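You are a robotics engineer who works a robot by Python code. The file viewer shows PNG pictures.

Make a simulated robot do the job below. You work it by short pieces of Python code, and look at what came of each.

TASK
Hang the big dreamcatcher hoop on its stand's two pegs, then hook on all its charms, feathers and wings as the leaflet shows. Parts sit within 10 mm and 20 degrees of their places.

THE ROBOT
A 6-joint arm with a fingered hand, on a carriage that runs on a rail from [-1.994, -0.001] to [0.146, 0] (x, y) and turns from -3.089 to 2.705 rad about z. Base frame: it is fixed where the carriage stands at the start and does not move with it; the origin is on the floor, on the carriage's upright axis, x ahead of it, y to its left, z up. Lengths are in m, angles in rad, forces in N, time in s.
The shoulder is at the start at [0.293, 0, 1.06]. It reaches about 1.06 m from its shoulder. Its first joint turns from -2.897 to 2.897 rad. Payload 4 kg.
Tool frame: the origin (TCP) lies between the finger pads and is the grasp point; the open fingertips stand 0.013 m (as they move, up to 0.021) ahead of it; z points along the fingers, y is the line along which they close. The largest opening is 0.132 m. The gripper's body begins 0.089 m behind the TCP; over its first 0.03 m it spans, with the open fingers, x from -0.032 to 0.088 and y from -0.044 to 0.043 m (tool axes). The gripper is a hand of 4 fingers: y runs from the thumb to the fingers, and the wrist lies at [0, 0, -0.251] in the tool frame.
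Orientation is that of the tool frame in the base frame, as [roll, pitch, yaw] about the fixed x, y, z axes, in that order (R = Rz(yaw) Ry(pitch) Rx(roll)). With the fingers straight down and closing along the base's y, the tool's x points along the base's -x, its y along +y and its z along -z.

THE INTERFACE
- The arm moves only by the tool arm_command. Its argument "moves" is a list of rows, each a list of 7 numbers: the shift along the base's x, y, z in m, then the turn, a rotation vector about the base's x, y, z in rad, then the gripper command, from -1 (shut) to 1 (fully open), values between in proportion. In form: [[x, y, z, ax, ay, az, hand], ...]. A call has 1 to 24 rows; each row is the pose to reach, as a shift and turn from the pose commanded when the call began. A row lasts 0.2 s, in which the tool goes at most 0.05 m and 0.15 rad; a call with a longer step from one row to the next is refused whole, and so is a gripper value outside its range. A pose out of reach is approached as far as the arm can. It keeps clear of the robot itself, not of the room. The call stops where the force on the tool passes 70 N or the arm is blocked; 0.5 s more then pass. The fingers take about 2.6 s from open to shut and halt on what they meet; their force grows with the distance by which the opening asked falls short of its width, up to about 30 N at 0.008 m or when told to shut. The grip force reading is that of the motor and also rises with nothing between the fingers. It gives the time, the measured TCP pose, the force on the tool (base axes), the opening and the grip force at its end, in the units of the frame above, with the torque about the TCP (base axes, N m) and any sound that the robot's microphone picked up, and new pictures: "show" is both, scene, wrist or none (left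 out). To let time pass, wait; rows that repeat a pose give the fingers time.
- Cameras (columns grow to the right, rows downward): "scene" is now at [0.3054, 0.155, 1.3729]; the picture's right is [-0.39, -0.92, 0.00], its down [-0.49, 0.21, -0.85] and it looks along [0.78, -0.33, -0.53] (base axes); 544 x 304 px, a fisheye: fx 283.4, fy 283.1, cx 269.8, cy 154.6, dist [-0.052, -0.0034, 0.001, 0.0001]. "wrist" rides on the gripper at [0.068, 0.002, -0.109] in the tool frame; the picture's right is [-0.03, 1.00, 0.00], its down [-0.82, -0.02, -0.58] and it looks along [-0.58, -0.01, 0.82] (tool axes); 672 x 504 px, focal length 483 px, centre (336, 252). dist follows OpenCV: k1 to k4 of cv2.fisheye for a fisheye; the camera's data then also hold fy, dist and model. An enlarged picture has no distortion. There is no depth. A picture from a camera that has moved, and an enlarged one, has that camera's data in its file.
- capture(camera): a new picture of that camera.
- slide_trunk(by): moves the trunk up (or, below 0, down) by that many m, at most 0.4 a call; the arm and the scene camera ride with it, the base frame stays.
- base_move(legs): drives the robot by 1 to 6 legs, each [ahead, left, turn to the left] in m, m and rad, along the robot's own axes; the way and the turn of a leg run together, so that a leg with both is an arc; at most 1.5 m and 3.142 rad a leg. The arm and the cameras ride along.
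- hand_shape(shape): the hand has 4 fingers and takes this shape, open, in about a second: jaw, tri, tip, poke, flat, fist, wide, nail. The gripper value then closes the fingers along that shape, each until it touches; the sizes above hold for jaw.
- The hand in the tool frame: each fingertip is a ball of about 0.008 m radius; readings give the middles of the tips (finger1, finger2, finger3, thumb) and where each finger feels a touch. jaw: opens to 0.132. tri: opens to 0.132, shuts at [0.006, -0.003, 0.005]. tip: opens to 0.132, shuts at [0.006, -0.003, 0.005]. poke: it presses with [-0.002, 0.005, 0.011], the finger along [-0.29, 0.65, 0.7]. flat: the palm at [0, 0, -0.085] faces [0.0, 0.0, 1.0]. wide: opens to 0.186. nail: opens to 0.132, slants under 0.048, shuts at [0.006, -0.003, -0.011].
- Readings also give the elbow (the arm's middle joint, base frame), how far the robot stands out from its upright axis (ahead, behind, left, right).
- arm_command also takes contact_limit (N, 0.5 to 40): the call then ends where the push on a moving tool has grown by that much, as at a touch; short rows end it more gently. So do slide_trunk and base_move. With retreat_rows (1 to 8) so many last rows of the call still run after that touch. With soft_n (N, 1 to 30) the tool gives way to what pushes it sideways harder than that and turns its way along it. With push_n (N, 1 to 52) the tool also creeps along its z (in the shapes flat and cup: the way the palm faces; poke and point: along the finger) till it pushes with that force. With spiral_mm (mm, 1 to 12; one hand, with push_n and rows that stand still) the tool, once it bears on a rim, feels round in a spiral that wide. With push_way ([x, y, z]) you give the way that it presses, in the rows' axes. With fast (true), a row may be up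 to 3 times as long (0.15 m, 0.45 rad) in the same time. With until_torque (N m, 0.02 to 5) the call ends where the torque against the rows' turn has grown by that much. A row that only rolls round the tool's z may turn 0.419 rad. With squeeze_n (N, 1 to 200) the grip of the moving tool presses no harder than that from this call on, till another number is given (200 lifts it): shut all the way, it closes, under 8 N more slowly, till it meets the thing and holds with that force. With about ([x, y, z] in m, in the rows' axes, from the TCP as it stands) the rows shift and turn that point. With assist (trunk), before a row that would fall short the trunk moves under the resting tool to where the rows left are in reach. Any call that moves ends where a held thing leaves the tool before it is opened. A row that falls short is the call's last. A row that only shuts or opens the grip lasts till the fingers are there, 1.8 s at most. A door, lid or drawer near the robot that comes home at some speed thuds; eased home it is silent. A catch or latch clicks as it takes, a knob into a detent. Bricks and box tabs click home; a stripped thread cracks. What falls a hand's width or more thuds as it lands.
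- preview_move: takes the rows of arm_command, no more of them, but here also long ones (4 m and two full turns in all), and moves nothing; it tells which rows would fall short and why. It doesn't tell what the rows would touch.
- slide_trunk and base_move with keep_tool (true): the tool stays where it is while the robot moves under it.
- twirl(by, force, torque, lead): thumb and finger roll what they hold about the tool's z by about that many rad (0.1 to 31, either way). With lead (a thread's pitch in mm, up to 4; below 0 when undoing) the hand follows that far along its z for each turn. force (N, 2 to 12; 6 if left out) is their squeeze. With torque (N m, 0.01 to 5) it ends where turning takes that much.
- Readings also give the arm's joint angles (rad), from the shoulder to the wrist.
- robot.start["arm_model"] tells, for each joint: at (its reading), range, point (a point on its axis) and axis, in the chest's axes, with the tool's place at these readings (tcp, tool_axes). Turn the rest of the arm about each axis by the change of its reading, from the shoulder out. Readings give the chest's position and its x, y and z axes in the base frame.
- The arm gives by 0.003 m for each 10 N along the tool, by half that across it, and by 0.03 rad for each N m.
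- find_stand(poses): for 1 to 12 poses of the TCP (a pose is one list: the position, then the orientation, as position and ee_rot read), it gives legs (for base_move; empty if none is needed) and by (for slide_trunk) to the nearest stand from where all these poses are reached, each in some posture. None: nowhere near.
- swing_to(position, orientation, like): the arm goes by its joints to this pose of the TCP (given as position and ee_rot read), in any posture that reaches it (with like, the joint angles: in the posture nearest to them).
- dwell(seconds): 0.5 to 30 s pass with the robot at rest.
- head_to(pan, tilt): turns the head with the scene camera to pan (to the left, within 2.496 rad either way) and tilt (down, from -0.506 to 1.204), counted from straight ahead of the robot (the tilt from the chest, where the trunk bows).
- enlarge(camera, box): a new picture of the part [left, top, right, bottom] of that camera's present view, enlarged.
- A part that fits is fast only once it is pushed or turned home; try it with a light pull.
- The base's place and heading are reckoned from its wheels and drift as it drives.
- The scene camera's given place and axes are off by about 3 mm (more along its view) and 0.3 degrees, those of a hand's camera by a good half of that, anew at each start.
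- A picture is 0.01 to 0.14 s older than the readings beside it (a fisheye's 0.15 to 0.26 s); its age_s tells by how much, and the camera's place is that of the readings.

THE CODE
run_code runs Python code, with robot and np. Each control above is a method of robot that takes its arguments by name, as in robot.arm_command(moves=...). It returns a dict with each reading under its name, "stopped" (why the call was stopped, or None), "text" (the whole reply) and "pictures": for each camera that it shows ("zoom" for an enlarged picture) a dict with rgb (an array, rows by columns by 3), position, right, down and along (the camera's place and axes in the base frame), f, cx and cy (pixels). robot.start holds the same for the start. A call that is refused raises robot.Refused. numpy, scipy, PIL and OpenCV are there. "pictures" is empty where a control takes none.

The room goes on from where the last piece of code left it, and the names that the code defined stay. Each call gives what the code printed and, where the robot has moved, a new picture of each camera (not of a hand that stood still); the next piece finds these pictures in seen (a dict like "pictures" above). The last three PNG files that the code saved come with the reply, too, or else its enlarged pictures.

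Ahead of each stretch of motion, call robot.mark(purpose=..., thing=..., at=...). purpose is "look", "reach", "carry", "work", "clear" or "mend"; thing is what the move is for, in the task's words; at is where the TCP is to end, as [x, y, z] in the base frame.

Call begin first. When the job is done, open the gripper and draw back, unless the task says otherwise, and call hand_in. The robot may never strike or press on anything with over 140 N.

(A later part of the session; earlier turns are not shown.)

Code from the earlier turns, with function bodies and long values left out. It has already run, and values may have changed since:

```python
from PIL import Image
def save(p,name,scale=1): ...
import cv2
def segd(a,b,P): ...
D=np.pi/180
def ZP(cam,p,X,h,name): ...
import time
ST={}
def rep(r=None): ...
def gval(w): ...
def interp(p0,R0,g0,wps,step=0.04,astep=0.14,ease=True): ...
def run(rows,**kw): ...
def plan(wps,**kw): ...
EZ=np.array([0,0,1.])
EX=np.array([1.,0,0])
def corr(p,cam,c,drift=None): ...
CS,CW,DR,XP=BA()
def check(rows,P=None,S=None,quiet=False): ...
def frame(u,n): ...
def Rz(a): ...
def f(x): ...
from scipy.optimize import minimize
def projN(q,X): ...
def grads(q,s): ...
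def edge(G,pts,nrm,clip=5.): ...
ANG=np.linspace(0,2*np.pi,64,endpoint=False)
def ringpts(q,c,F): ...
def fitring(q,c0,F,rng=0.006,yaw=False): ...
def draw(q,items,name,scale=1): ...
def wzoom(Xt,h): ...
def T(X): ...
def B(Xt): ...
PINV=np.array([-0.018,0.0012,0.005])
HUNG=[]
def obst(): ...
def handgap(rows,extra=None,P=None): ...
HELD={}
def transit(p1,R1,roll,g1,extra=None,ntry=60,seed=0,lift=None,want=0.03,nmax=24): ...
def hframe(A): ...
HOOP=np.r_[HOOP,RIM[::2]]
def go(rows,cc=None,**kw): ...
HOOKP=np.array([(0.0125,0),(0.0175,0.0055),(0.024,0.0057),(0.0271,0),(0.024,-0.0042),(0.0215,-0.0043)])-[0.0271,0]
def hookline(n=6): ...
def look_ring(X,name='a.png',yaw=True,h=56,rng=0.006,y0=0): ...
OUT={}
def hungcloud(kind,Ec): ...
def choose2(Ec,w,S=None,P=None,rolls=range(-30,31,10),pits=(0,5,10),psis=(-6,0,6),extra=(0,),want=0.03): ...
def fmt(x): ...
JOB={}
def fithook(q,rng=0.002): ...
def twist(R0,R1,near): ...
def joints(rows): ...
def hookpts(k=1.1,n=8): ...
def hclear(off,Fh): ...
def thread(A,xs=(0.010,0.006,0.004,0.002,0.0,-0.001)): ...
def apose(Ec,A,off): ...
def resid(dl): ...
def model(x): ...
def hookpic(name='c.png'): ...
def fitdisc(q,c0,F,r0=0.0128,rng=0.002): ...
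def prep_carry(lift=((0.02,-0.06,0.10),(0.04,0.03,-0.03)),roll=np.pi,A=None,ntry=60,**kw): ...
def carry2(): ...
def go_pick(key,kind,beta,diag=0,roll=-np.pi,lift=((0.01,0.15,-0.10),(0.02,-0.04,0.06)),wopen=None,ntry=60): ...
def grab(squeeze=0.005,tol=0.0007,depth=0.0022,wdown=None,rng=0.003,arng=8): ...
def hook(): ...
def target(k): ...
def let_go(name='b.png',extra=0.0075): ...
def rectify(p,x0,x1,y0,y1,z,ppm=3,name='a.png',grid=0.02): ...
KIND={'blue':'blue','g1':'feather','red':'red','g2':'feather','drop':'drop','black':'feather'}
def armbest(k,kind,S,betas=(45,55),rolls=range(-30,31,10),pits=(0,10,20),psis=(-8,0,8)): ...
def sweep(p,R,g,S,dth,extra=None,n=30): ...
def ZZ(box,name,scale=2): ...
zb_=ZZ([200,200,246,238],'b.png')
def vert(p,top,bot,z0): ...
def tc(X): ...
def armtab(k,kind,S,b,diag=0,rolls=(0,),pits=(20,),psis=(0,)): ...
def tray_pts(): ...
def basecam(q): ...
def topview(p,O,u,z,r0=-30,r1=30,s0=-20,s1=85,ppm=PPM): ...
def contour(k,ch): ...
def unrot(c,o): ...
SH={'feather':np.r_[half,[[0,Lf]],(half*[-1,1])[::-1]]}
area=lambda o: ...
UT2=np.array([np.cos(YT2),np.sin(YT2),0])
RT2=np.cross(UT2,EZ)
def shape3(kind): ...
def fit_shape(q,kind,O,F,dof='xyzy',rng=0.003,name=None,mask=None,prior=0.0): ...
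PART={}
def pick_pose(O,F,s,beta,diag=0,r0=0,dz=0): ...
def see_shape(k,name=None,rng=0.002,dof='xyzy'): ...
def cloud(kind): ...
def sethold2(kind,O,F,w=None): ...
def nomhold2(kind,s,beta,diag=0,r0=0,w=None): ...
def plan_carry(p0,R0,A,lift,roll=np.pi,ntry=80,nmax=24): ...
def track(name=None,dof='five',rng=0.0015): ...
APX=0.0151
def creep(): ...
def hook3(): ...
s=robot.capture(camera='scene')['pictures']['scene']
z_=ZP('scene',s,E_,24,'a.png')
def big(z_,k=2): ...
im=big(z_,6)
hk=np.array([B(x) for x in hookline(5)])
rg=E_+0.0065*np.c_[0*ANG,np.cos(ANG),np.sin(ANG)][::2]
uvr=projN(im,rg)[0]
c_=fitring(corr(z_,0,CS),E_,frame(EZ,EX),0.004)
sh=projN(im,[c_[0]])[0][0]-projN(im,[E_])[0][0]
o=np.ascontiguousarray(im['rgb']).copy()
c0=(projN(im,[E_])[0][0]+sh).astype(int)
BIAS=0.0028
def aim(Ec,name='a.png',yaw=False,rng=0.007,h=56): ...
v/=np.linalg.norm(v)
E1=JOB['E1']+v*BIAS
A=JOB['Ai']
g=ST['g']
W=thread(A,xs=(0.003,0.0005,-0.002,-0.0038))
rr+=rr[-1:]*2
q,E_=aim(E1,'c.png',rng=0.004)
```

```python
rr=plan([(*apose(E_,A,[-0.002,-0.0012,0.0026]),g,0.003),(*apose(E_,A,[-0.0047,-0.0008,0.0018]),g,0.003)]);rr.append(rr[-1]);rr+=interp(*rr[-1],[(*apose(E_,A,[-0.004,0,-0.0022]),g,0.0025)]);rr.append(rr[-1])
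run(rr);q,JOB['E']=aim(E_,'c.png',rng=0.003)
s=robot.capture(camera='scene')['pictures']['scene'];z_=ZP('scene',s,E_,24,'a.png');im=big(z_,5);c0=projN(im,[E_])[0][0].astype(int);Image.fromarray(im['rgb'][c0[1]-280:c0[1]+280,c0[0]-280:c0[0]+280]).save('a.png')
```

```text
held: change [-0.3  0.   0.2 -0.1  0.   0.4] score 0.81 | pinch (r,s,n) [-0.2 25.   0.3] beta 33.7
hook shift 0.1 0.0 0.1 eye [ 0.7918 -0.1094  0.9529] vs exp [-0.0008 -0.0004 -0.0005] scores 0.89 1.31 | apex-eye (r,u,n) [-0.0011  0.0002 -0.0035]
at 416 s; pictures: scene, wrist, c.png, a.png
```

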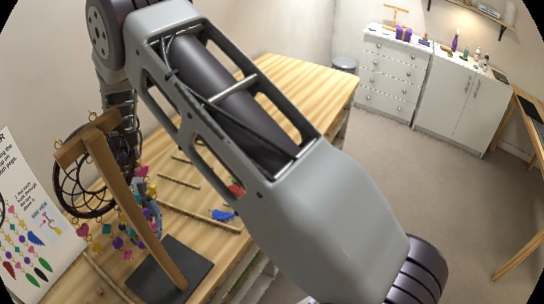

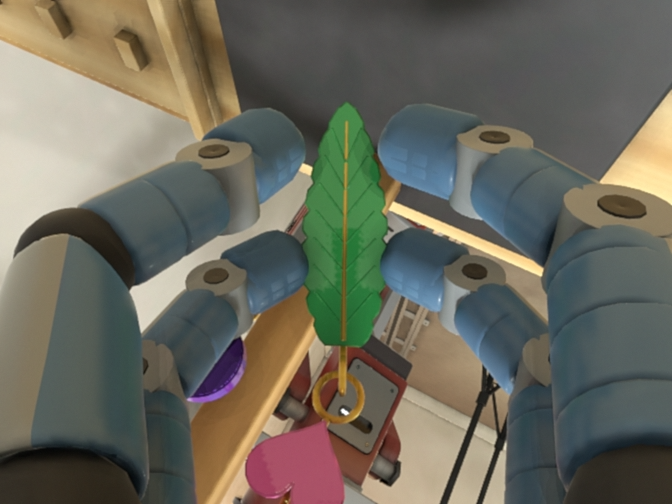

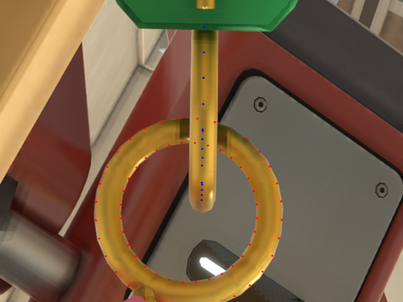

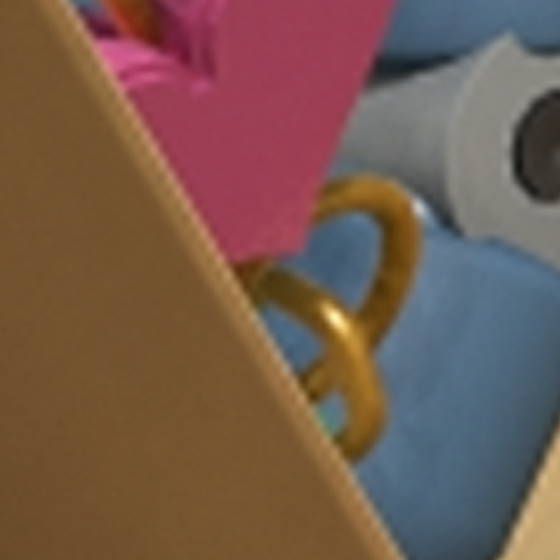

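```python
def let_go3(name='b.png',extra=0.010,back=0.04,dn=None):
    k=JOB['strand'];A=JOB['Ar'];g=ST['g'];E0=JOB['E'];p,R=apose(E0,A,[-0.0008-0.003*np.sin(A[1]) if dn is None else dn,0,-0.004]);n=hframe(A)[1]
    run(plan([(p,R,g,0.003)],astep=0.05)+[(p,R,g)])
    q,E_=aim(E0,'c.png',rng=0.003);d_=B(HELD['apex'])-E_;print('apex-eye xyz',d_)
    if d_[0]>0.0015 or d_[2]>-0.002: print('NOT SEATED AS EXPECTED');JOB['E']=E_;return False
    robot.mark(purpose='clear',thing=HELD.get('name','charm'),at=list(map(float,p+n*back)));wo=gval(HELD['w']+extra)
    run([(p,R,wo)]*2);run([(p+n*d,R,wo) for d in (0.003,0.008,0.015,0.026,back)]);rep();print(ST['r']['text'].split('\n')[-1])
    HUNG.append(hungcloud(HELD['kind'],np.array([0.792,E_[1],E_[2]])));time.sleep(2.0)
    q=wzoom(T(E_+[0,0,-0.04]),200);save(q,name);return True
p_,R_=apose(JOB['E'],JOB['Ar'],[-0.002,0,-0.004]);print(handgap([(p_,R_,gval(0.035))]))
print(let_go3())
```

```text
[0.0089]
held: change [-0.1 -0.  -0.2 -0.2  0.   0.2] score 0.82 | pinch (r,s,n) [-0.1 24.9  0.6] beta 33.5
hook shift 0.1 -0.0 -0.4 eye [ 0.7924 -0.109   0.9522] vs exp [ 0.0006  0.0004 -0.0006] scores 0.84 1.29 | apex-eye (r,u,n) [-0.0022 -0.001  -0.0042]
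apex-eye xyz [-0.0031 -0.0006 -0.0037]
t 419.7 stop None p [0.8656, -0.1014, 0.9142] F [-0.3, 0.2, -0.1] w 0.0344 gf 0.1 
  q [-0.339, 0.969, 0.0, 1.501, 0.37, 1.251, 1.047] chest [0.3452, -0.1095, 1.177] elbow [0.7133, -0.1664, 1.3823] base [0.1408, 0.0015, -0.491]
head pan, tilt: [-0.55, 0.75]
True
at 421 s; pictures: scene, wrist, c.png, b.png
```

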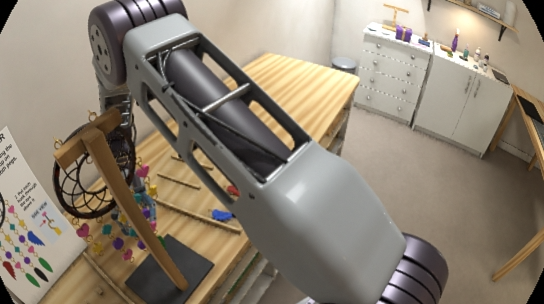

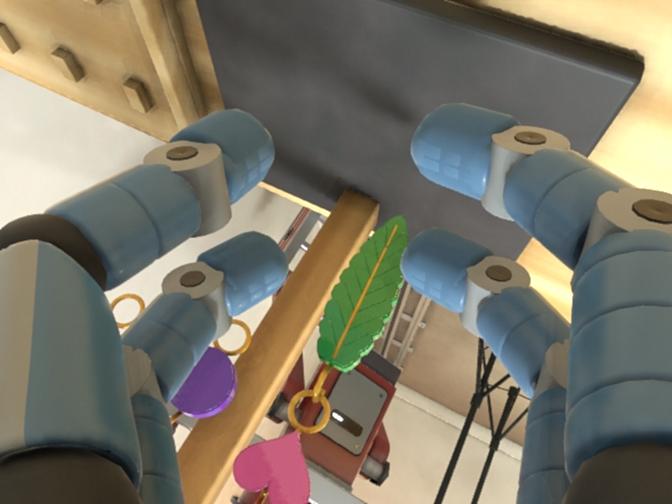

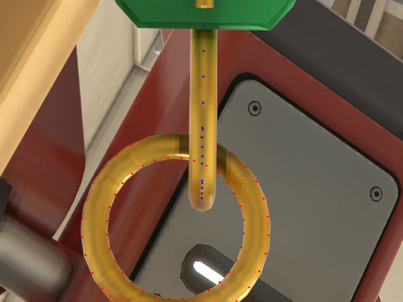

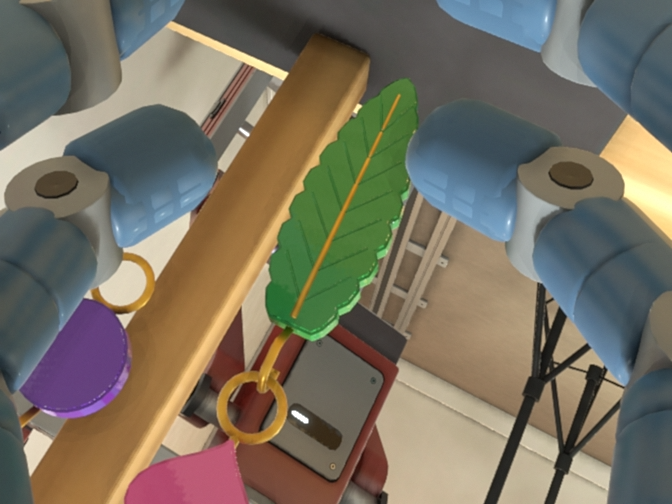

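```python
def hung_pose(kind,E,name='a.png',h=176,y0s=(-30,-15,0,15,30),tilt=0):
    O=np.array(E)+[0,0,-0.0044-APX];q=wzoom(T(O+[0,0,-0.03]),h);best=None
    for y0 in y0s:
        F=frame(EZ,[np.cos(y0*D),np.sin(y0*D),0])@Rz(tilt*D);o=fit_shape(q,kind,T(O),ST['cR'].T@F,'full',0.0045,None,prior=0.0002)
        if best is None or o[3]>best[3]: best=o
    O2,F2,x,s=fit_shape(q,kind,best[0],best[1],'full',0.0008,name);Fb=ST['cR']@F2
    print(kind,'base',B(O2),'yaw %.1f pitch %.1f roll %.1f score %.2f'%(np.arctan2(Fb[1,2],Fb[0,2])/D,np.arcsin(-Fb[0,1])/D,np.arcsin(-Fb[1,1])/D,s));return B(O2),Fb
hung_pose('feather',JOB['E']);look_ring(JOB['E']+[0.003,0,0],None);save(wzoom(T(JOB['E']+[0,0,-0.008]),56),'b.png')
```

```text
feather base [ 0.7935 -0.1081  0.9351] yaw -5.1 pitch 3.3 roll 2.4 score 0.88
ring [ 0.7968 -0.1088  0.9537] vs [0.0019 0.0006 0.0008] yaw -6 score 0.93
at 421 s; pictures: a.png, b.png
```

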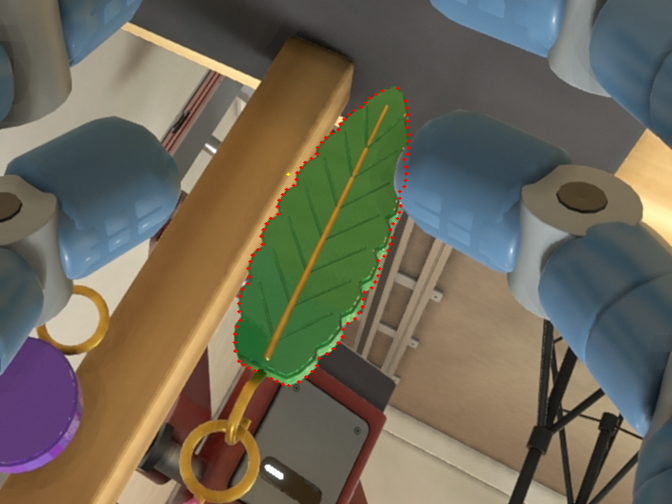

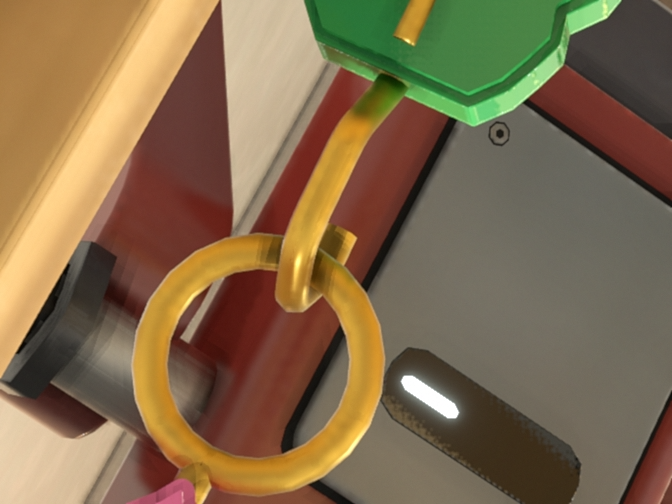

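```python
def hook_yaw(E,name='b.png',h=56,q=None):
    ap=np.array(E)+[0,0,-0.0044];q=q or basecam(wzoom(T(ap+[0,0,-0.005]),h));px=q['f']/np.linalg.norm(ap-q['position'])*0.001;G1=grads(q,0.3*px);G2=grads(q,max(1.0,0.12*px))
    HP_=HOOKP*[1,1.1];segs=[(np.linspace(a+(b-a)*0.15,a+(b-a)*0.9,max(3,int(np.linalg.norm(b-a)*2500))),b-a) for a,b in zip(HP_[:-1],HP_[1:])]
    Pm=np.concatenate([s[0] for s in segs]);Tm=np.concatenate([np.tile(s[1],(len(s[0]),1)) for s in segs]);wt=np.concatenate([np.full(len(s[0]),w_) for s,w_ in zip(segs,(1,1,0.4,0.4,1.2))])
    def pts(x):
        F=frame(EZ,[np.cos(x[2]*D),np.sin(x[2]*D),0])@Rz(x[3]*D);X=ap+np.array([0,x[0],x[1]])*1e-3+Pm@F[:,1:].T;uv,z=projN(q,X);t=projN(q,X+Tm@F[:,1:].T*0.1)[0]-uv;t/=np.linalg.norm(t,axis=1)[:,None];n=np.c_[t[:,1],-t[:,0]];w=(q['f']*0.001/z)[:,None]
        return np.r_[uv+w*n,uv-w*n],np.r_[n,n]
    sc=lambda x,G:-(edge(G,*pts(x),6.)*np.r_[wt,wt]).sum()/2/wt.sum()
    cand=sorted((sc((i,j,a,b),G1),i,j,a,b) for i in np.arange(-3,3.1,0.6) for j in (-1.5,0,1.5) for a in range(-36,37,9) for b in (-4,0,4))[:6];best=None
    for c in cand:
        x=np.array(c[1:],float)
        for G in (G1,G2): r_=minimize(sc,x,args=(G,),method='Nelder-Mead',options=dict(initial_simplex=np.r_[[x],x+np.diag([0.3,0.5,3,1.5])],xatol=0.03));x=r_.x
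        if best is None or r_.fun<best.fun: best=r_
    if name: draw(q,[(pts(best.x)[0],(255,0,0))],name,0.7)
    v=q['position']-ap;print('hook yaw %.0f roll %.1f shift %.1f %.1f score %.2f (view %.0f)'%(best.x[2],best.x[3],*best.x[:2],-best.fun,np.arctan2(v[1],v[0])/D));return best.x[2]
hook_yaw(JOB['E']+[0.001,0,0])
```

```text
hook yaw 5 roll 2.8 shift 1.0 0.5 score 0.91 (view -7)
at 421 s; pictures: b.png
```

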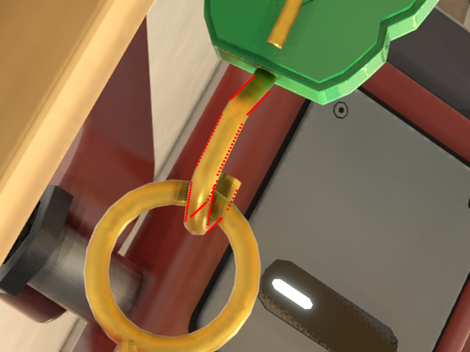

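```python
print(HOOP.shape,np.histogram(np.hypot(HOOP[:,1]+0.064,HOOP[:,2]-1.19),bins=np.arange(0,0.11,0.005)))
t_=np.linspace(-33,213,50)*D;half=np.r_[np.linspace([1,0],[11*np.cos(33*D),20-11*np.sin(33*D)],14,endpoint=False),np.c_[11*np.cos(t_),20+11*np.sin(t_)]]
SH['drop']=np.r_[half,np.linspace([-11*np.cos(33*D),20-11*np.sin(33*D)],[-1,0],15)[1:]];OUT['drop']=np.c_[SH['drop'][::5,0],12.5-SH['drop'][::5,1]]
target('in');print(JOB['Ec'])
for b in (22,30,38):
  for dg in (-31,0,31):
    nomhold2('drop',0.020,b*D,dg*D,w=0.022);res=choose2(JOB['Ec'],0.022,rolls=range(-30,31,10),pits=(0,10,20,27),psis=(-5,0,5));print(b,dg,fmt(res[0]) if res else None)
```

```text
(1300, 3) (array([  0,   0,   0,   0,   0,   0,   0, 120,   0,   0,   0,  62,  58,   0,   0,   0, 883, 153,   8,  16,   0]), array([0.   , 0.005, 0.01 , 0.015, 0.02 , 0.025, 0.03 , 0.035, 0.04 , 0.045, 0.05 , 0.055, 0.06 , 0.065, 0.07 , 0.075, 0.08 , 0.085, 0.09 , 0.095,
       0.1  , 0.105]))
[ 0.792  -0.0655  1.219 ]
22 -31 score 34.2 yaw 0 pitch 27 roll 0 extra yaw 0 | arm 0.062 fingers 0.0049 body 0.0197 bend 1.93
22 0 score 34.2 yaw 0 pitch 27 roll 0 extra yaw 0 | arm 0.063 fingers 0.0081 body 0.0197 bend 1.90
22 31 score 34.2 yaw 0 pitch 27 roll 0 extra yaw 0 | arm 0.062 fingers 0.0058 body 0.0197 bend 1.96
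30 -31 score 37.0 yaw 0 pitch 20 roll 0 extra yaw 0 | arm 0.056 fingers 0.0038 body 0.0179 bend 1.91
30 0 score 37.0 yaw 0 pitch 20 roll 0 extra yaw 0 | arm 0.058 fingers 0.0054 body 0.0179 bend 1.87
30 31 score 37.0 yaw 0 pitch 20 roll 0 extra yaw 0 | arm 0.057 fingers 0.0048 body 0.0179 bend 1.95
38 -31 score 34.7 yaw 0 pitch 20 roll 0 extra yaw 0 | arm 0.041 fingers 0.0022 body 0.0179 bend 1.78
38 0 score 37.3 yaw 0 pitch 10 roll 0 extra yaw 0 | arm 0.055 fingers 0.0018 body 0.0146 bend 1.89
38 31 score 36.3 yaw 0 pitch 20 roll 0 extra yaw 0 | arm 0.042 fingers 0.0028 body 0.0179 bend 1.83
at 421 s; pictures: none, as the robot has not moved
```

```python
z_=ZZ([200,200,246,238],'a.png')
for k in ('blue','red'):
    O,F=PART[k];X=O+shape3(k)[::3]@F.T;print(k)
im=big(robot.enlarge(camera='scene',box=[200,200,246,238])['pictures']['zoom'],2)
draw(im,[(projN(im,PART[k][0]+[0,-0.001,0.001]+shape3(k)[::3]@PART[k][1].T)[0],(255,255,0)) for k in ('blue','red')],'a.png')
a=np.asarray(zb_['rgb']).astype('uint8');b=np.asarray(z_['rgb']).astype('uint8');Image.fromarray(np.concatenate([a[150:350,130:430],b[150:350,130:430]],0)).resize((900,1200),Image.BICUBIC).save('b.png')
```

```text
blue
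red
at 421 s; pictures: a.png, b.png
```

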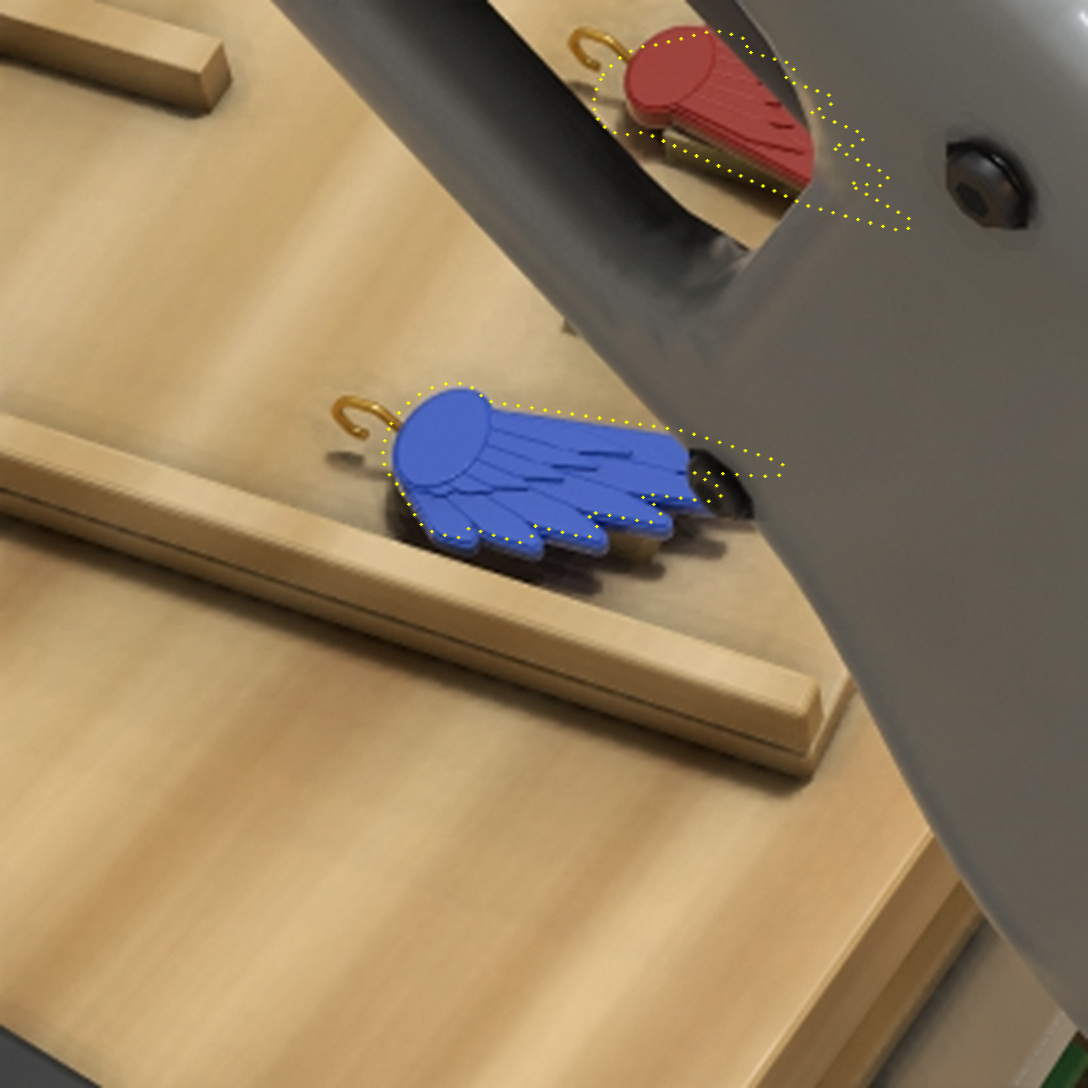

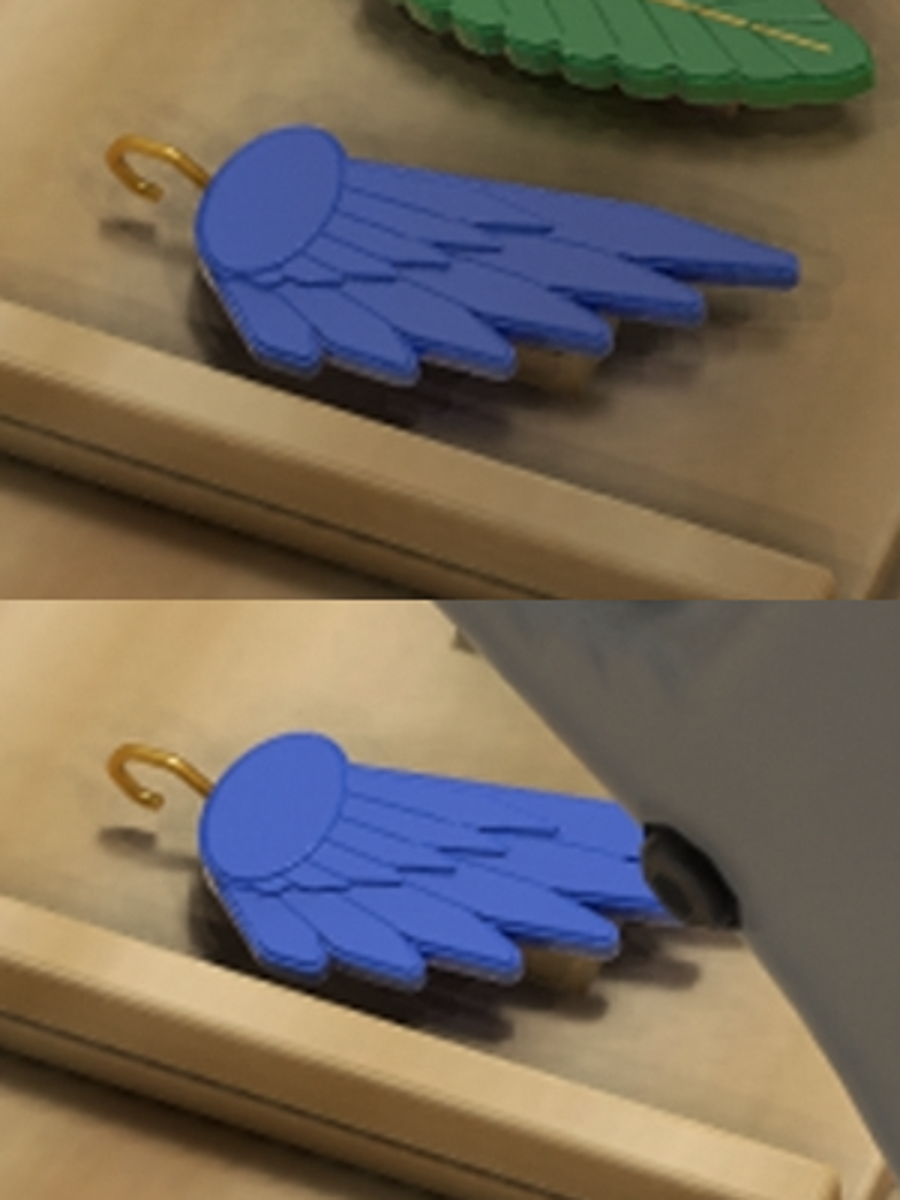

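```python
from scipy.spatial import ConvexHull
from matplotlib.path import Path as _P
```

```text
Traceback (most recent call last):
  File "code193", line 2, in <module>
    from matplotlib.path import Path as _P
ModuleNotFoundError: No module named 'matplotlib'
at 421 s; pictures: none, as the robot has not moved
```

```python
from scipy.spatial import ConvexHull
def hull_pts(kind,step=0.8):
    o=SH[kind];h=o[ConvexHull(o).vertices];h=np.r_[h,h[:1]];d_=np.r_[0,np.cumsum(np.linalg.norm(np.diff(h,axis=0),axis=1))];t_=np.arange(0,d_[-1],step);return np.c_[np.interp(t_,d_,h[:,0]),np.interp(t_,d_,h[:,1])]
def part_pts(k,pose=None):
    O,F=pose or PART[k];o=hull_pts(KIND[k])*1e-3;h=0.0036 if k=='drop' else 0.0032
    X=[np.c_[o[:,0],-o[:,1],np.full(len(o),n)] for n in (-h,0,h)];hk=hookpts(n=4)+[0,APX,0];return O+np.concatenate(X+[hk])@F.T
def rim_pts():
    Ob,Fb=PART0['blue'];Ok,Fk=PART0['black'];P=[]
    for O,r0,sg in ((Ob,-0.0226,-1),(Ok,0.0258,1)):
        P+=[O+RT2*(r0+sg*w_)-UT2*s+EZ*0.0007 for w_ in (0,0.002,0.004,0.008) for s in np.arange(-0.06,0.098,0.001)]
    return np.array(P)
def fing_clear(p,R,w,X):
    """least distance of each finger's last two links (radius 8 mm) to points X"""
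    h=w/2+0.008;o=[];Xt=(X-p)@R-[0,PINV[1],0]
    for x,s in ((0.018,1),(-0.018,1),(-0.018,-1),(0.018,-1)):
        K=np.array([[x,s*h,0.0052],[x,s*(h+0.0148),-0.0125],[x,s*(h*0.7+0.031),-0.044]]);o.append(min(segd(K[0],K[1],Xt)-0.008,segd(K[1],K[2],Xt)-0.009))
    return np.array(o)*1e3
Fn=frame(UT2,EZ);Og2=PART['g2'][0].copy();Og2[2]=0.8225
PART['g2']=(Og2,Fn);PART['black']=(Og2+RT2*0.0895,Fn);PART['drop']=(Og2+RT2*0.0448-UT2*0.0155,Fn)
for k in ('blue','red'): PART[k][0][2]=0.8228
PART0=dict(PART);RIMP=rim_pts()
# check the model against the last pick
O_,F_=Og2-RT2*0.0895,Fn;print('g1 pick',fing_clear(*pick_pose(O_,F_,0.0252,33*D,dz=0.0008),0.0284,np.r_[part_pts('blue'),part_pts('red')]))
X=np.r_[part_pts('g2'),part_pts('black')]
for b in (18,22,26,30):
    print(b,[(dg,fing_clear(*pick_pose(*PART['drop'],0.020,b*D,dg*D,dz=0.0015),0.025,X).round(1).tolist()) for dg in (0,31,45)])
```

```text
g1 pick [ 9.9066 -3.3888 -2.9401 10.1587]
18 [(0, [12.5, -0.6, -0.6, 12.4]), (31, [1.2, 3.8, 2.6, 28.9]), (45, [2.6, 8.5, 6.5, 24.4])]
22 [(0, [13.7, -0.7, -0.8, 13.6]), (31, [3.6, 4.0, 2.2, 29.1]), (45, [4.5, 8.8, 5.8, 25.4])]
26 [(0, [14.9, -0.8, -0.9, 14.9]), (31, [5.9, 4.2, 1.7, 29.3]), (45, [6.5, 9.0, 5.1, 26.6])]
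30 [(0, [16.2, -1.0, -1.1, 16.1]), (31, [8.2, 4.4, 1.2, 29.5]), (45, [8.5, 9.2, 4.4, 28.0])]
at 421 s; pictures: none, as the robot has not moved
```

```python
print(fing_clear(*pick_pose(*PART['drop'],0.020,27*D,-38*D,dz=0.0012),0.026,X))
for dg in (-38,-33):
    nomhold2('drop',0.020,27*D,dg*D,w=0.022);res=choose2(JOB['Ec'],0.022,rolls=range(-20,21,10),pits=(18,21,24,27),psis=(-5,0,5));print(fmt(res[0]))
p1,R1=pick_pose(*PART['drop'],0.020,27*D,-38*D,dz=0.11);HELD['name']='orange drop'
rows,cc,hh=transit(p1,R1,twist(ST['cR'],R1,-np.pi),gval(0.10),lift=((0.05,-0.15,0.0),(0.05,0.03,0.04)),ntry=100,nmax=28);Q=joints(rows);print(Q[[0,len(Q)//2,-1]]);assert hh.min()>0.015 and Q[:,7].max()<1e-3
robot.mark(purpose='reach',thing='orange drop',at=list(map(float,p1-[0,0,0.11])))
r=go(rows+rows[-1:],cc);rep();time.sleep(0.4)
WD=basecam(wzoom(T(PART['drop'][0]-UT2*0.02),128));save(WD,'a.png')
z_=ZZ([200,150,276,226],'b.png')
```

```text
[31.3801  2.7363  6.0448  6.3592]
score 36.6 yaw 0 pitch 21 roll 0 extra yaw 0 | arm 0.062 fingers 0.0036 body 0.0185 bend 1.96
score 36.6 yaw 0 pitch 21 roll 0 extra yaw 0 | arm 0.061 fingers 0.0041 body 0.0185 bend 1.95
27 rows; arm gaps [0.0374 0.0404 0.0283 0.0752] bend 0.85..1.25 reach 0.654 hand gap mid 0.055 ends 0.035 0.131 via [[-0.13, -0.54, 0.06], [0.01, 0.06, -0.02]]
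[[-0.3288  0.958   0.      1.503   0.3341  1.2483  0.9203  0.    ]
 [ 0.1209  0.8904  0.      1.4595 -0.2305  1.1557 -1.0535  0.    ]
 [ 0.0228  0.7904  0.      1.7115 -0.6349  0.8487 -2.4648  0.    ]]
t 427.4 stop None p [0.7797, -0.4841, 0.9442] F [-0.1, 0.0, -0.6] w 0.0991 gf 0.0 
  q [0.028, 0.789, 0.0, 1.717, -0.634, 0.845, -2.468] chest [0.3452, -0.1095, 1.177] elbow [0.6324, -0.2728, 1.4482] base [0.1408, 0.0015, -0.491]
at 427 s; pictures: scene, wrist, a.png, b.png
```

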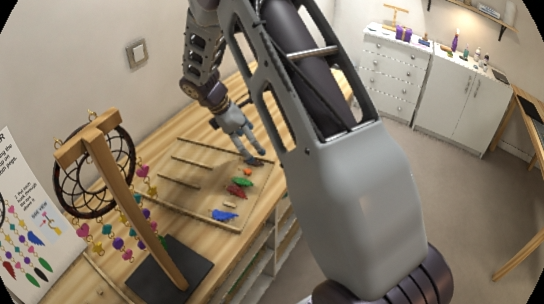

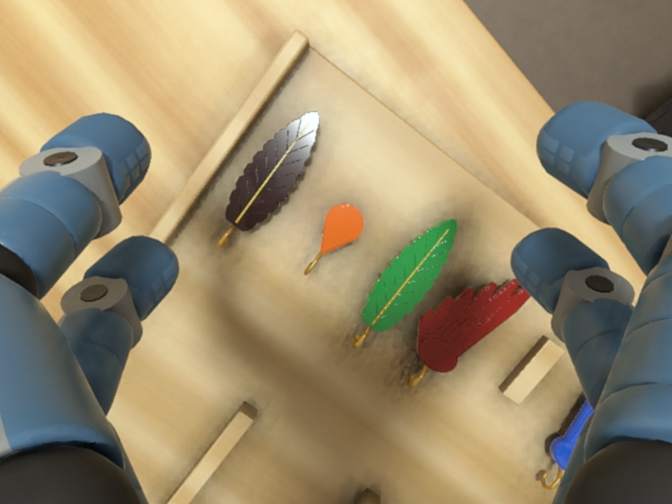

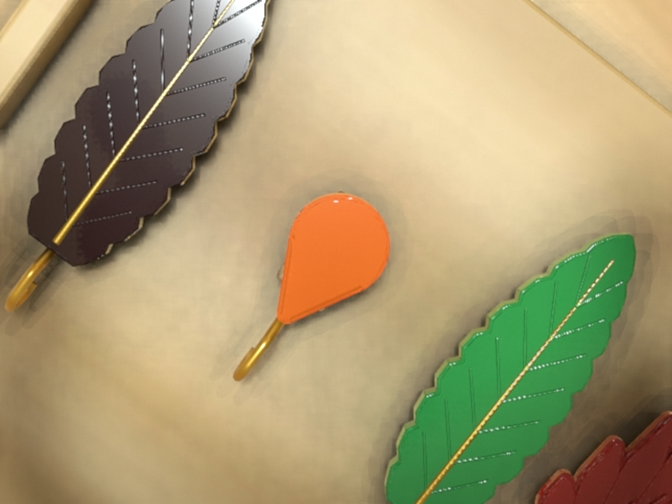

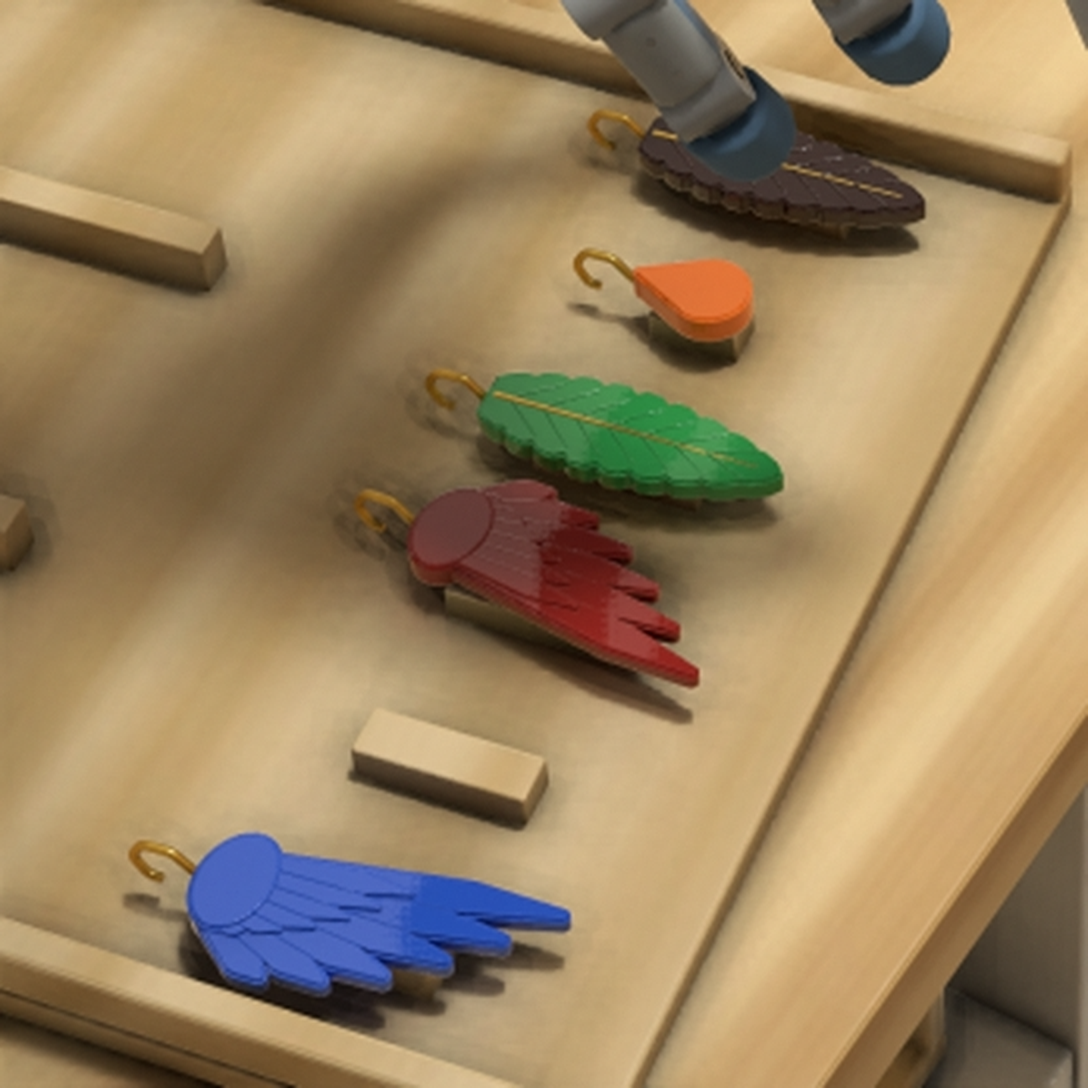

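```python
for k in ('black','g2','red'):
    O,F=PART[k];q=basecam(wzoom(T(O-UT2*0.03),128))
    if k=='red': O=O+RT2*0.005-UT2*0.002;F=F@Rz(-5*D)
    O,F,x,s=fit_shape(q,KIND[k],O,F,'xyzy' if k!='red' else 'plane',0.004,'c.png' if k=='red' else None);PART[k]=(O,F);print(k,O,x.round(1),'%.2f'%s,'rel g2',((O-PART['g2'][0])@Fn*1e3).round(1),'yaw %.1f'%(np.arctan2(F[1,1],F[0,1])/D))
zt=(PART['black'][0][2]+PART['g2'][0][2])/2+0.0038
im=topview(WD,PART['drop'][0],UT2,zt,-20,20,-20,45,ppm=10);f_=im.astype(float);m=((f_[...,0]-f_[...,2]>140)&(f_[...,0]-f_[...,1]>80)).astype('uint8');m=cv2.morphologyEx(m,cv2.MORPH_OPEN,np.ones((7,7),'uint8'))
c=max(cv2.findContours(m,cv2.RETR_EXTERNAL,cv2.CHAIN_APPROX_NONE)[0],key=len)[:,0];hl=cv2.convexHull(c)[:,0]/10-[20,20];print(hl.min(0),hl.max(0))
o=im.copy();cv2.polylines(o,[cv2.convexHull(c)],True,(0,0,255));Image.fromarray(o).save('a.png')
```

```text
black [ 0.8305 -0.5116  0.8218] [ 1.3 -2.4 -0.7  0.   0.  -0.7] 0.82 rel g2 [91.2 -2.3 -0.7] yaw 10.4
g2 [ 0.8139 -0.4238  0.8231] [ 1.4 -1.6  0.6  0.   0.  -0.6] 0.89 rel g2 [0. 0. 0.] yaw 10.5
red [ 0.8063 -0.3863  0.8228] [ 3.8 -0.   0.   0.   0.   1.3] 0.69 rel g2 [-38.3  -0.2  -0.3] yaw 7.4
[-8.8  2.8] [10.9 31.7]
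at 427 s; pictures: c.png, a.png
```

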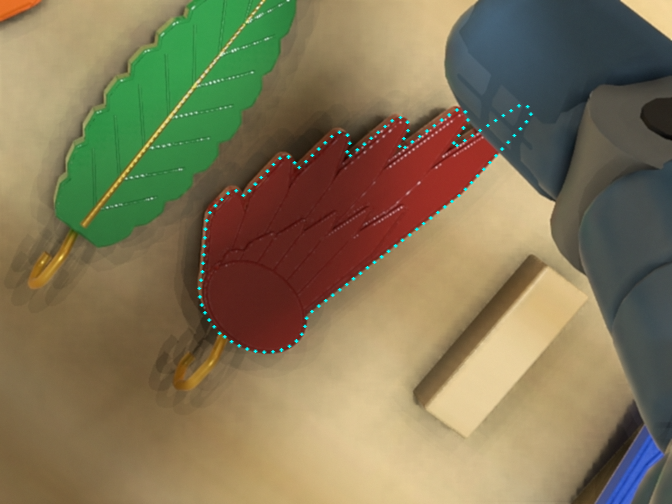

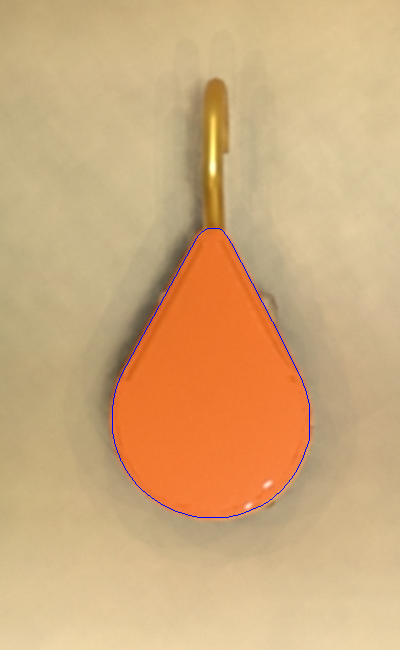

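```python
t_=np.linspace(-28,208,46)*D;e_=[9.9*np.cos(28*D),19.1-9.9*np.sin(28*D)]
SH['drop']=np.r_[np.linspace([1.5,0.9],e_,16,endpoint=False),np.c_[9.9*np.cos(t_),19.1+9.9*np.sin(t_)],np.linspace([-e_[0],e_[1]],[-1.5,0.9],17)[1:],[[-0.6,0],[0.6,0]]];OUT['drop']=np.c_[SH['drop'][::5,0],12.5-SH['drop'][::5,1]]
O,F=PART['drop'];O=O+RT2*0.0011-UT2*0.0028;O[2]=zt-0.0035;O,F,x,s=fit_shape(WD,'drop',O,F,'plane',0.002);PART['drop']=(O,F);print(O,x,s)
X=np.r_[part_pts('g2'),part_pts('black')];BD=(0.0186,28*D,-32*D)
p1,R1=pick_pose(O,F,*BD,dz=0.0);print(fing_clear(p1,R1,0.026,X));g=gval(0.025)
rows=plan([(p1+[0,0,0.03],R1,g,0.02),(p1+[0,0,0.016],R1,g,0.007),(p1+[0,0,0.010],R1,g,0.003)]);rows+=rows[-1:];r=go(rows,check(rows,obst()));rep();print(r['fingertips'])
q,s=see_shape('drop','a.png',0.003)
```

```text
[ 0.8061 -0.4704  0.8227] [-0.0449 -0.0259  0.      0.      0.     -0.3069] 0.9591860903262541
[28.0553 -0.1271  4.2501  6.453 ]
9 rows; gaps upper/elbow/fore/hand [0.1316 0.1269 0.1443 0.1977] bend 0.80..0.84 reach 0.608
t 429.5 stop None p [0.7782, -0.4845, 0.8448] F [0.1, -0.3, -0.7] w 0.0239 gf 0.1 
  q [0.03, 0.993, 0.0, 1.637, -0.675, 0.796, -2.288] chest [0.3452, -0.1095, 1.177] elbow [0.6729, -0.3001, 1.3763] base [0.1408, 0.0015, -0.491]
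[[0.0183, 0.0152, 0.0043], [-0.018, 0.015, 0.0042], [-0.0189, -0.0153, 0.003], [0.0175, -0.0185, 0.0041]]
drop at [ 0.8063 -0.4693  0.8243] change (r,u,n,.,.,yaw) [-1.   0.5  1.6  0.   0.   0.3] score 0.89 | pinch in part (r,s,n) [ 0.9 18.9  8.4]
at 430 s; pictures: scene, wrist, a.png
```

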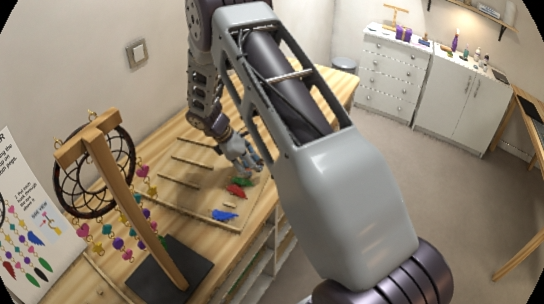

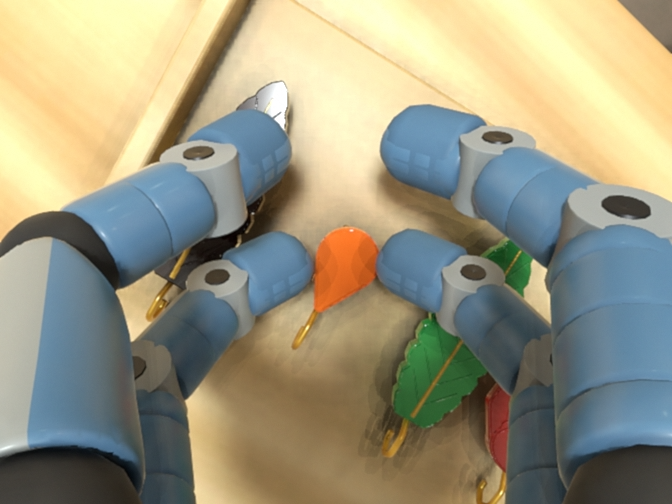

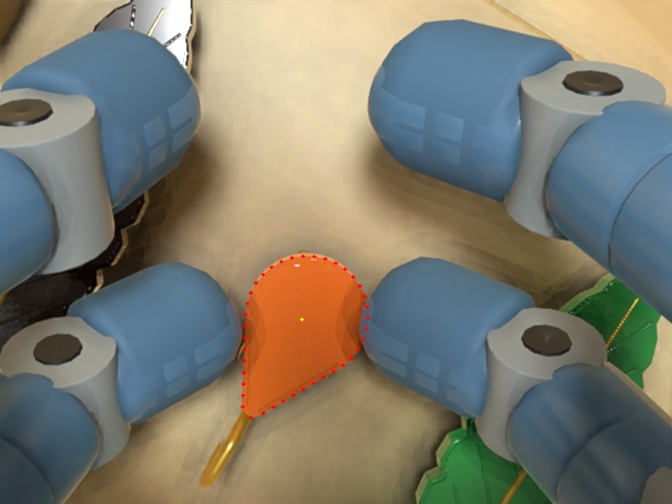

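```python
print(ST['r']['text'][:700]);time.sleep(1.0);q,s=see_shape('drop','a.png',0.002)
```

```text
t: 429.5
position: [0.7782, -0.4845, 0.8448]
ee_rot: [3.138, -0.488, -2.393]
contact_force: [0.1, -0.3, -0.7]
moment: [0.0, 0.0, -0.02]
width: 0.0239
gripper_force: 0.1
shape: jaw
fingertips: [[0.0183, 0.0152, 0.0043], [-0.018, 0.015, 0.0042], [-0.0189, -0.0153, 0.003], [0.0175, -0.0185, 0.0041]]
joint angles: [0.03, 0.993, 0.0, 1.637, -0.675, 0.796, -2.288]
elbow: [0.6729, -0.3001, 1.3763]
joints allow a turn about the tool's z of: [5.236, -0.698]
trunk travel left (down, up): [-0.493, 0.136]
robot x, y, heading: [0.1408, 0.0015, -0.491]
stands out: [0.894, 2.148, 0.243, 1.227]
chest position: [0.3452, -0.1095, 1.177]
chest axes: [[0.8828, -0.4698, 0.0], [0.4698, 0.8828, 0.0], [0.0, 0.0, 1.
drop at [ 0.8062 -0.4694  0.8245] change (r,u,n,.,.,yaw) [-0.  -0.   0.2  0.   0.  -0.1] score 0.89 | pinch in part (r,s,n) [ 0.9 18.9  8.2]
at 430 s; pictures: a.png
```

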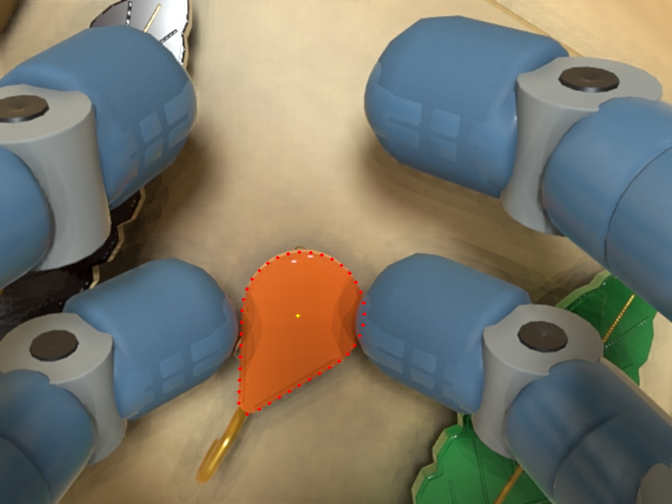

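```python
p1,R1=pick_pose(*PART['drop'],*BD,dz=0.0);g=gval(0.0285)
r=run([(p1+[0,0,0.0085],R1,g)]*3);print(r['fingertips'],r['width'],r.get('touch'))
q,s=see_shape('drop','a.png',0.002)
```

```text
[[0.0183, 0.0226, 0.0045], [-0.0173, 0.0223, 0.0051], [-0.0176, -0.0223, 0.005], [0.0183, -0.0219, 0.0044]] 0.0289 None
drop at [ 0.8059 -0.4699  0.8248] change (r,u,n,.,.,yaw) [ 0.4 -0.4  0.3  0.   0.   0. ] score 0.96 | pinch in part (r,s,n) [-0.4 18.2  8.2]
at 430 s; pictures: scene, wrist, a.png
```

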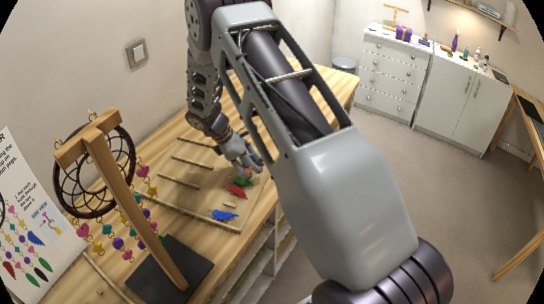

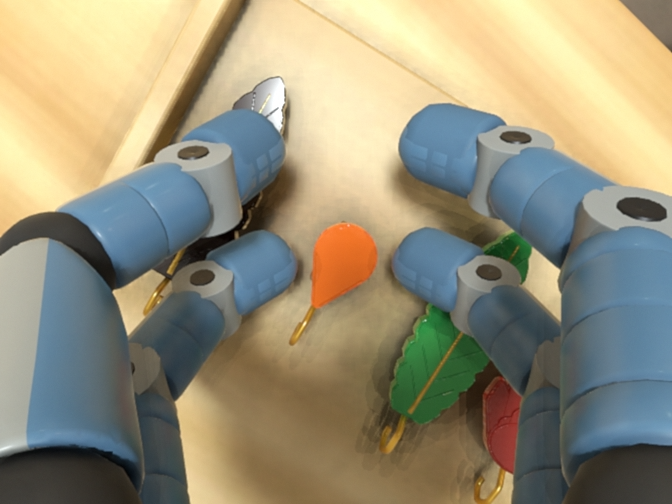

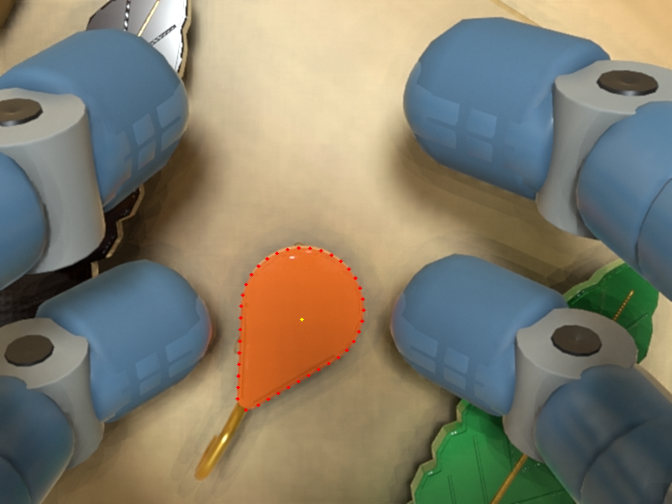

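```python
O,F=PART['g2'];q=wzoom(T(O-UT2*0.025),128);o_=fit_shape(q,'feather',T(O),ST['cR'].T@F,'xyzy',0.003);print('g2',B(o_[0]),o_[3]);PART['g2']=(B(o_[0]),ST['cR']@o_[1])
O,F=PART['drop'];O=O.copy();O[2]=0.8238;X=np.r_[part_pts('g2'),part_pts('black')]
p1,R1=pick_pose(O,F,*BD,dz=0.0005);p1=p1-R1[:,1]*0.001;print(fing_clear(p1,R1,0.025,X),fing_clear(p1,R1,0.025,part_pts('drop')))
nomhold2('drop',0.0186,28*D,-30*D,w=0.0198);rows,cc,hh=plan_carry(p1+[0,0,0.025],R1,(0,21,0),lift=((0.03,0.0,0.12),(0.08,-0.06,-0.03)),ntry=100,nmax=30);Q=joints(rows);print(Q[[0,len(Q)//2,-1]])
g=gval(0.025);r=run([(p1+[0,0,0.0085],R1,g)]*2);print(r['fingertips']);gp=r['fingertips'][1][1]-r['fingertips'][2][1]-0.016;assert 0.0228<gp<0.0272,gp
r=run([(p1+[0,0,d_],R1,g) for d_ in (0.005,0.002,0,0)]);print(r['fingertips'],r.get('touch'))
q,s=see_shape('drop','a.png',0.002)
```

```text
g2 [ 0.8137 -0.423   0.8228] 0.505450816572965
[30.1482  2.0829  4.9537  8.0304] [21.8029  1.3697  3.8141 23.0563]
24 rows; arm gaps [0.0982 0.1031 0.0767 0.076 ] bend 0.85..1.92 reach 0.689 hand gap mid 0.020 ends 0.052 0.011 via [[0.04, 0.18, 0.14], [0.06, -0.06, -0.08]]
[[ 0.0188  0.9611  0.      1.6246 -0.6213  0.8494 -2.1996  0.    ]
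 [-0.3569  0.762   0.      1.4125 -0.0963  1.5513 -0.5217  0.    ]
 [-0.48    0.697   0.      1.2943  0.2438  1.9153  1.1753  0.    ]]
[[0.0186, 0.0203, 0.005], [-0.0181, 0.0194, 0.0042], [-0.0178, -0.0196, 0.005], [0.0176, -0.0204, 0.0051]]
[[0.0186, 0.0203, 0.005], [-0.0181, 0.0194, 0.0042], [-0.0178, -0.0196, 0.005], [0.0187, -0.0197, 0.0057]] None
drop at [ 0.8061 -0.4708  0.8245] change (r,u,n,.,.,yaw) [ 1.   0.  -0.2  0.   0.  -0. ] score 0.96 | pinch in part (r,s,n) [-0.1 18.1 -0.2]
at 432 s; pictures: scene, wrist, a.png
```

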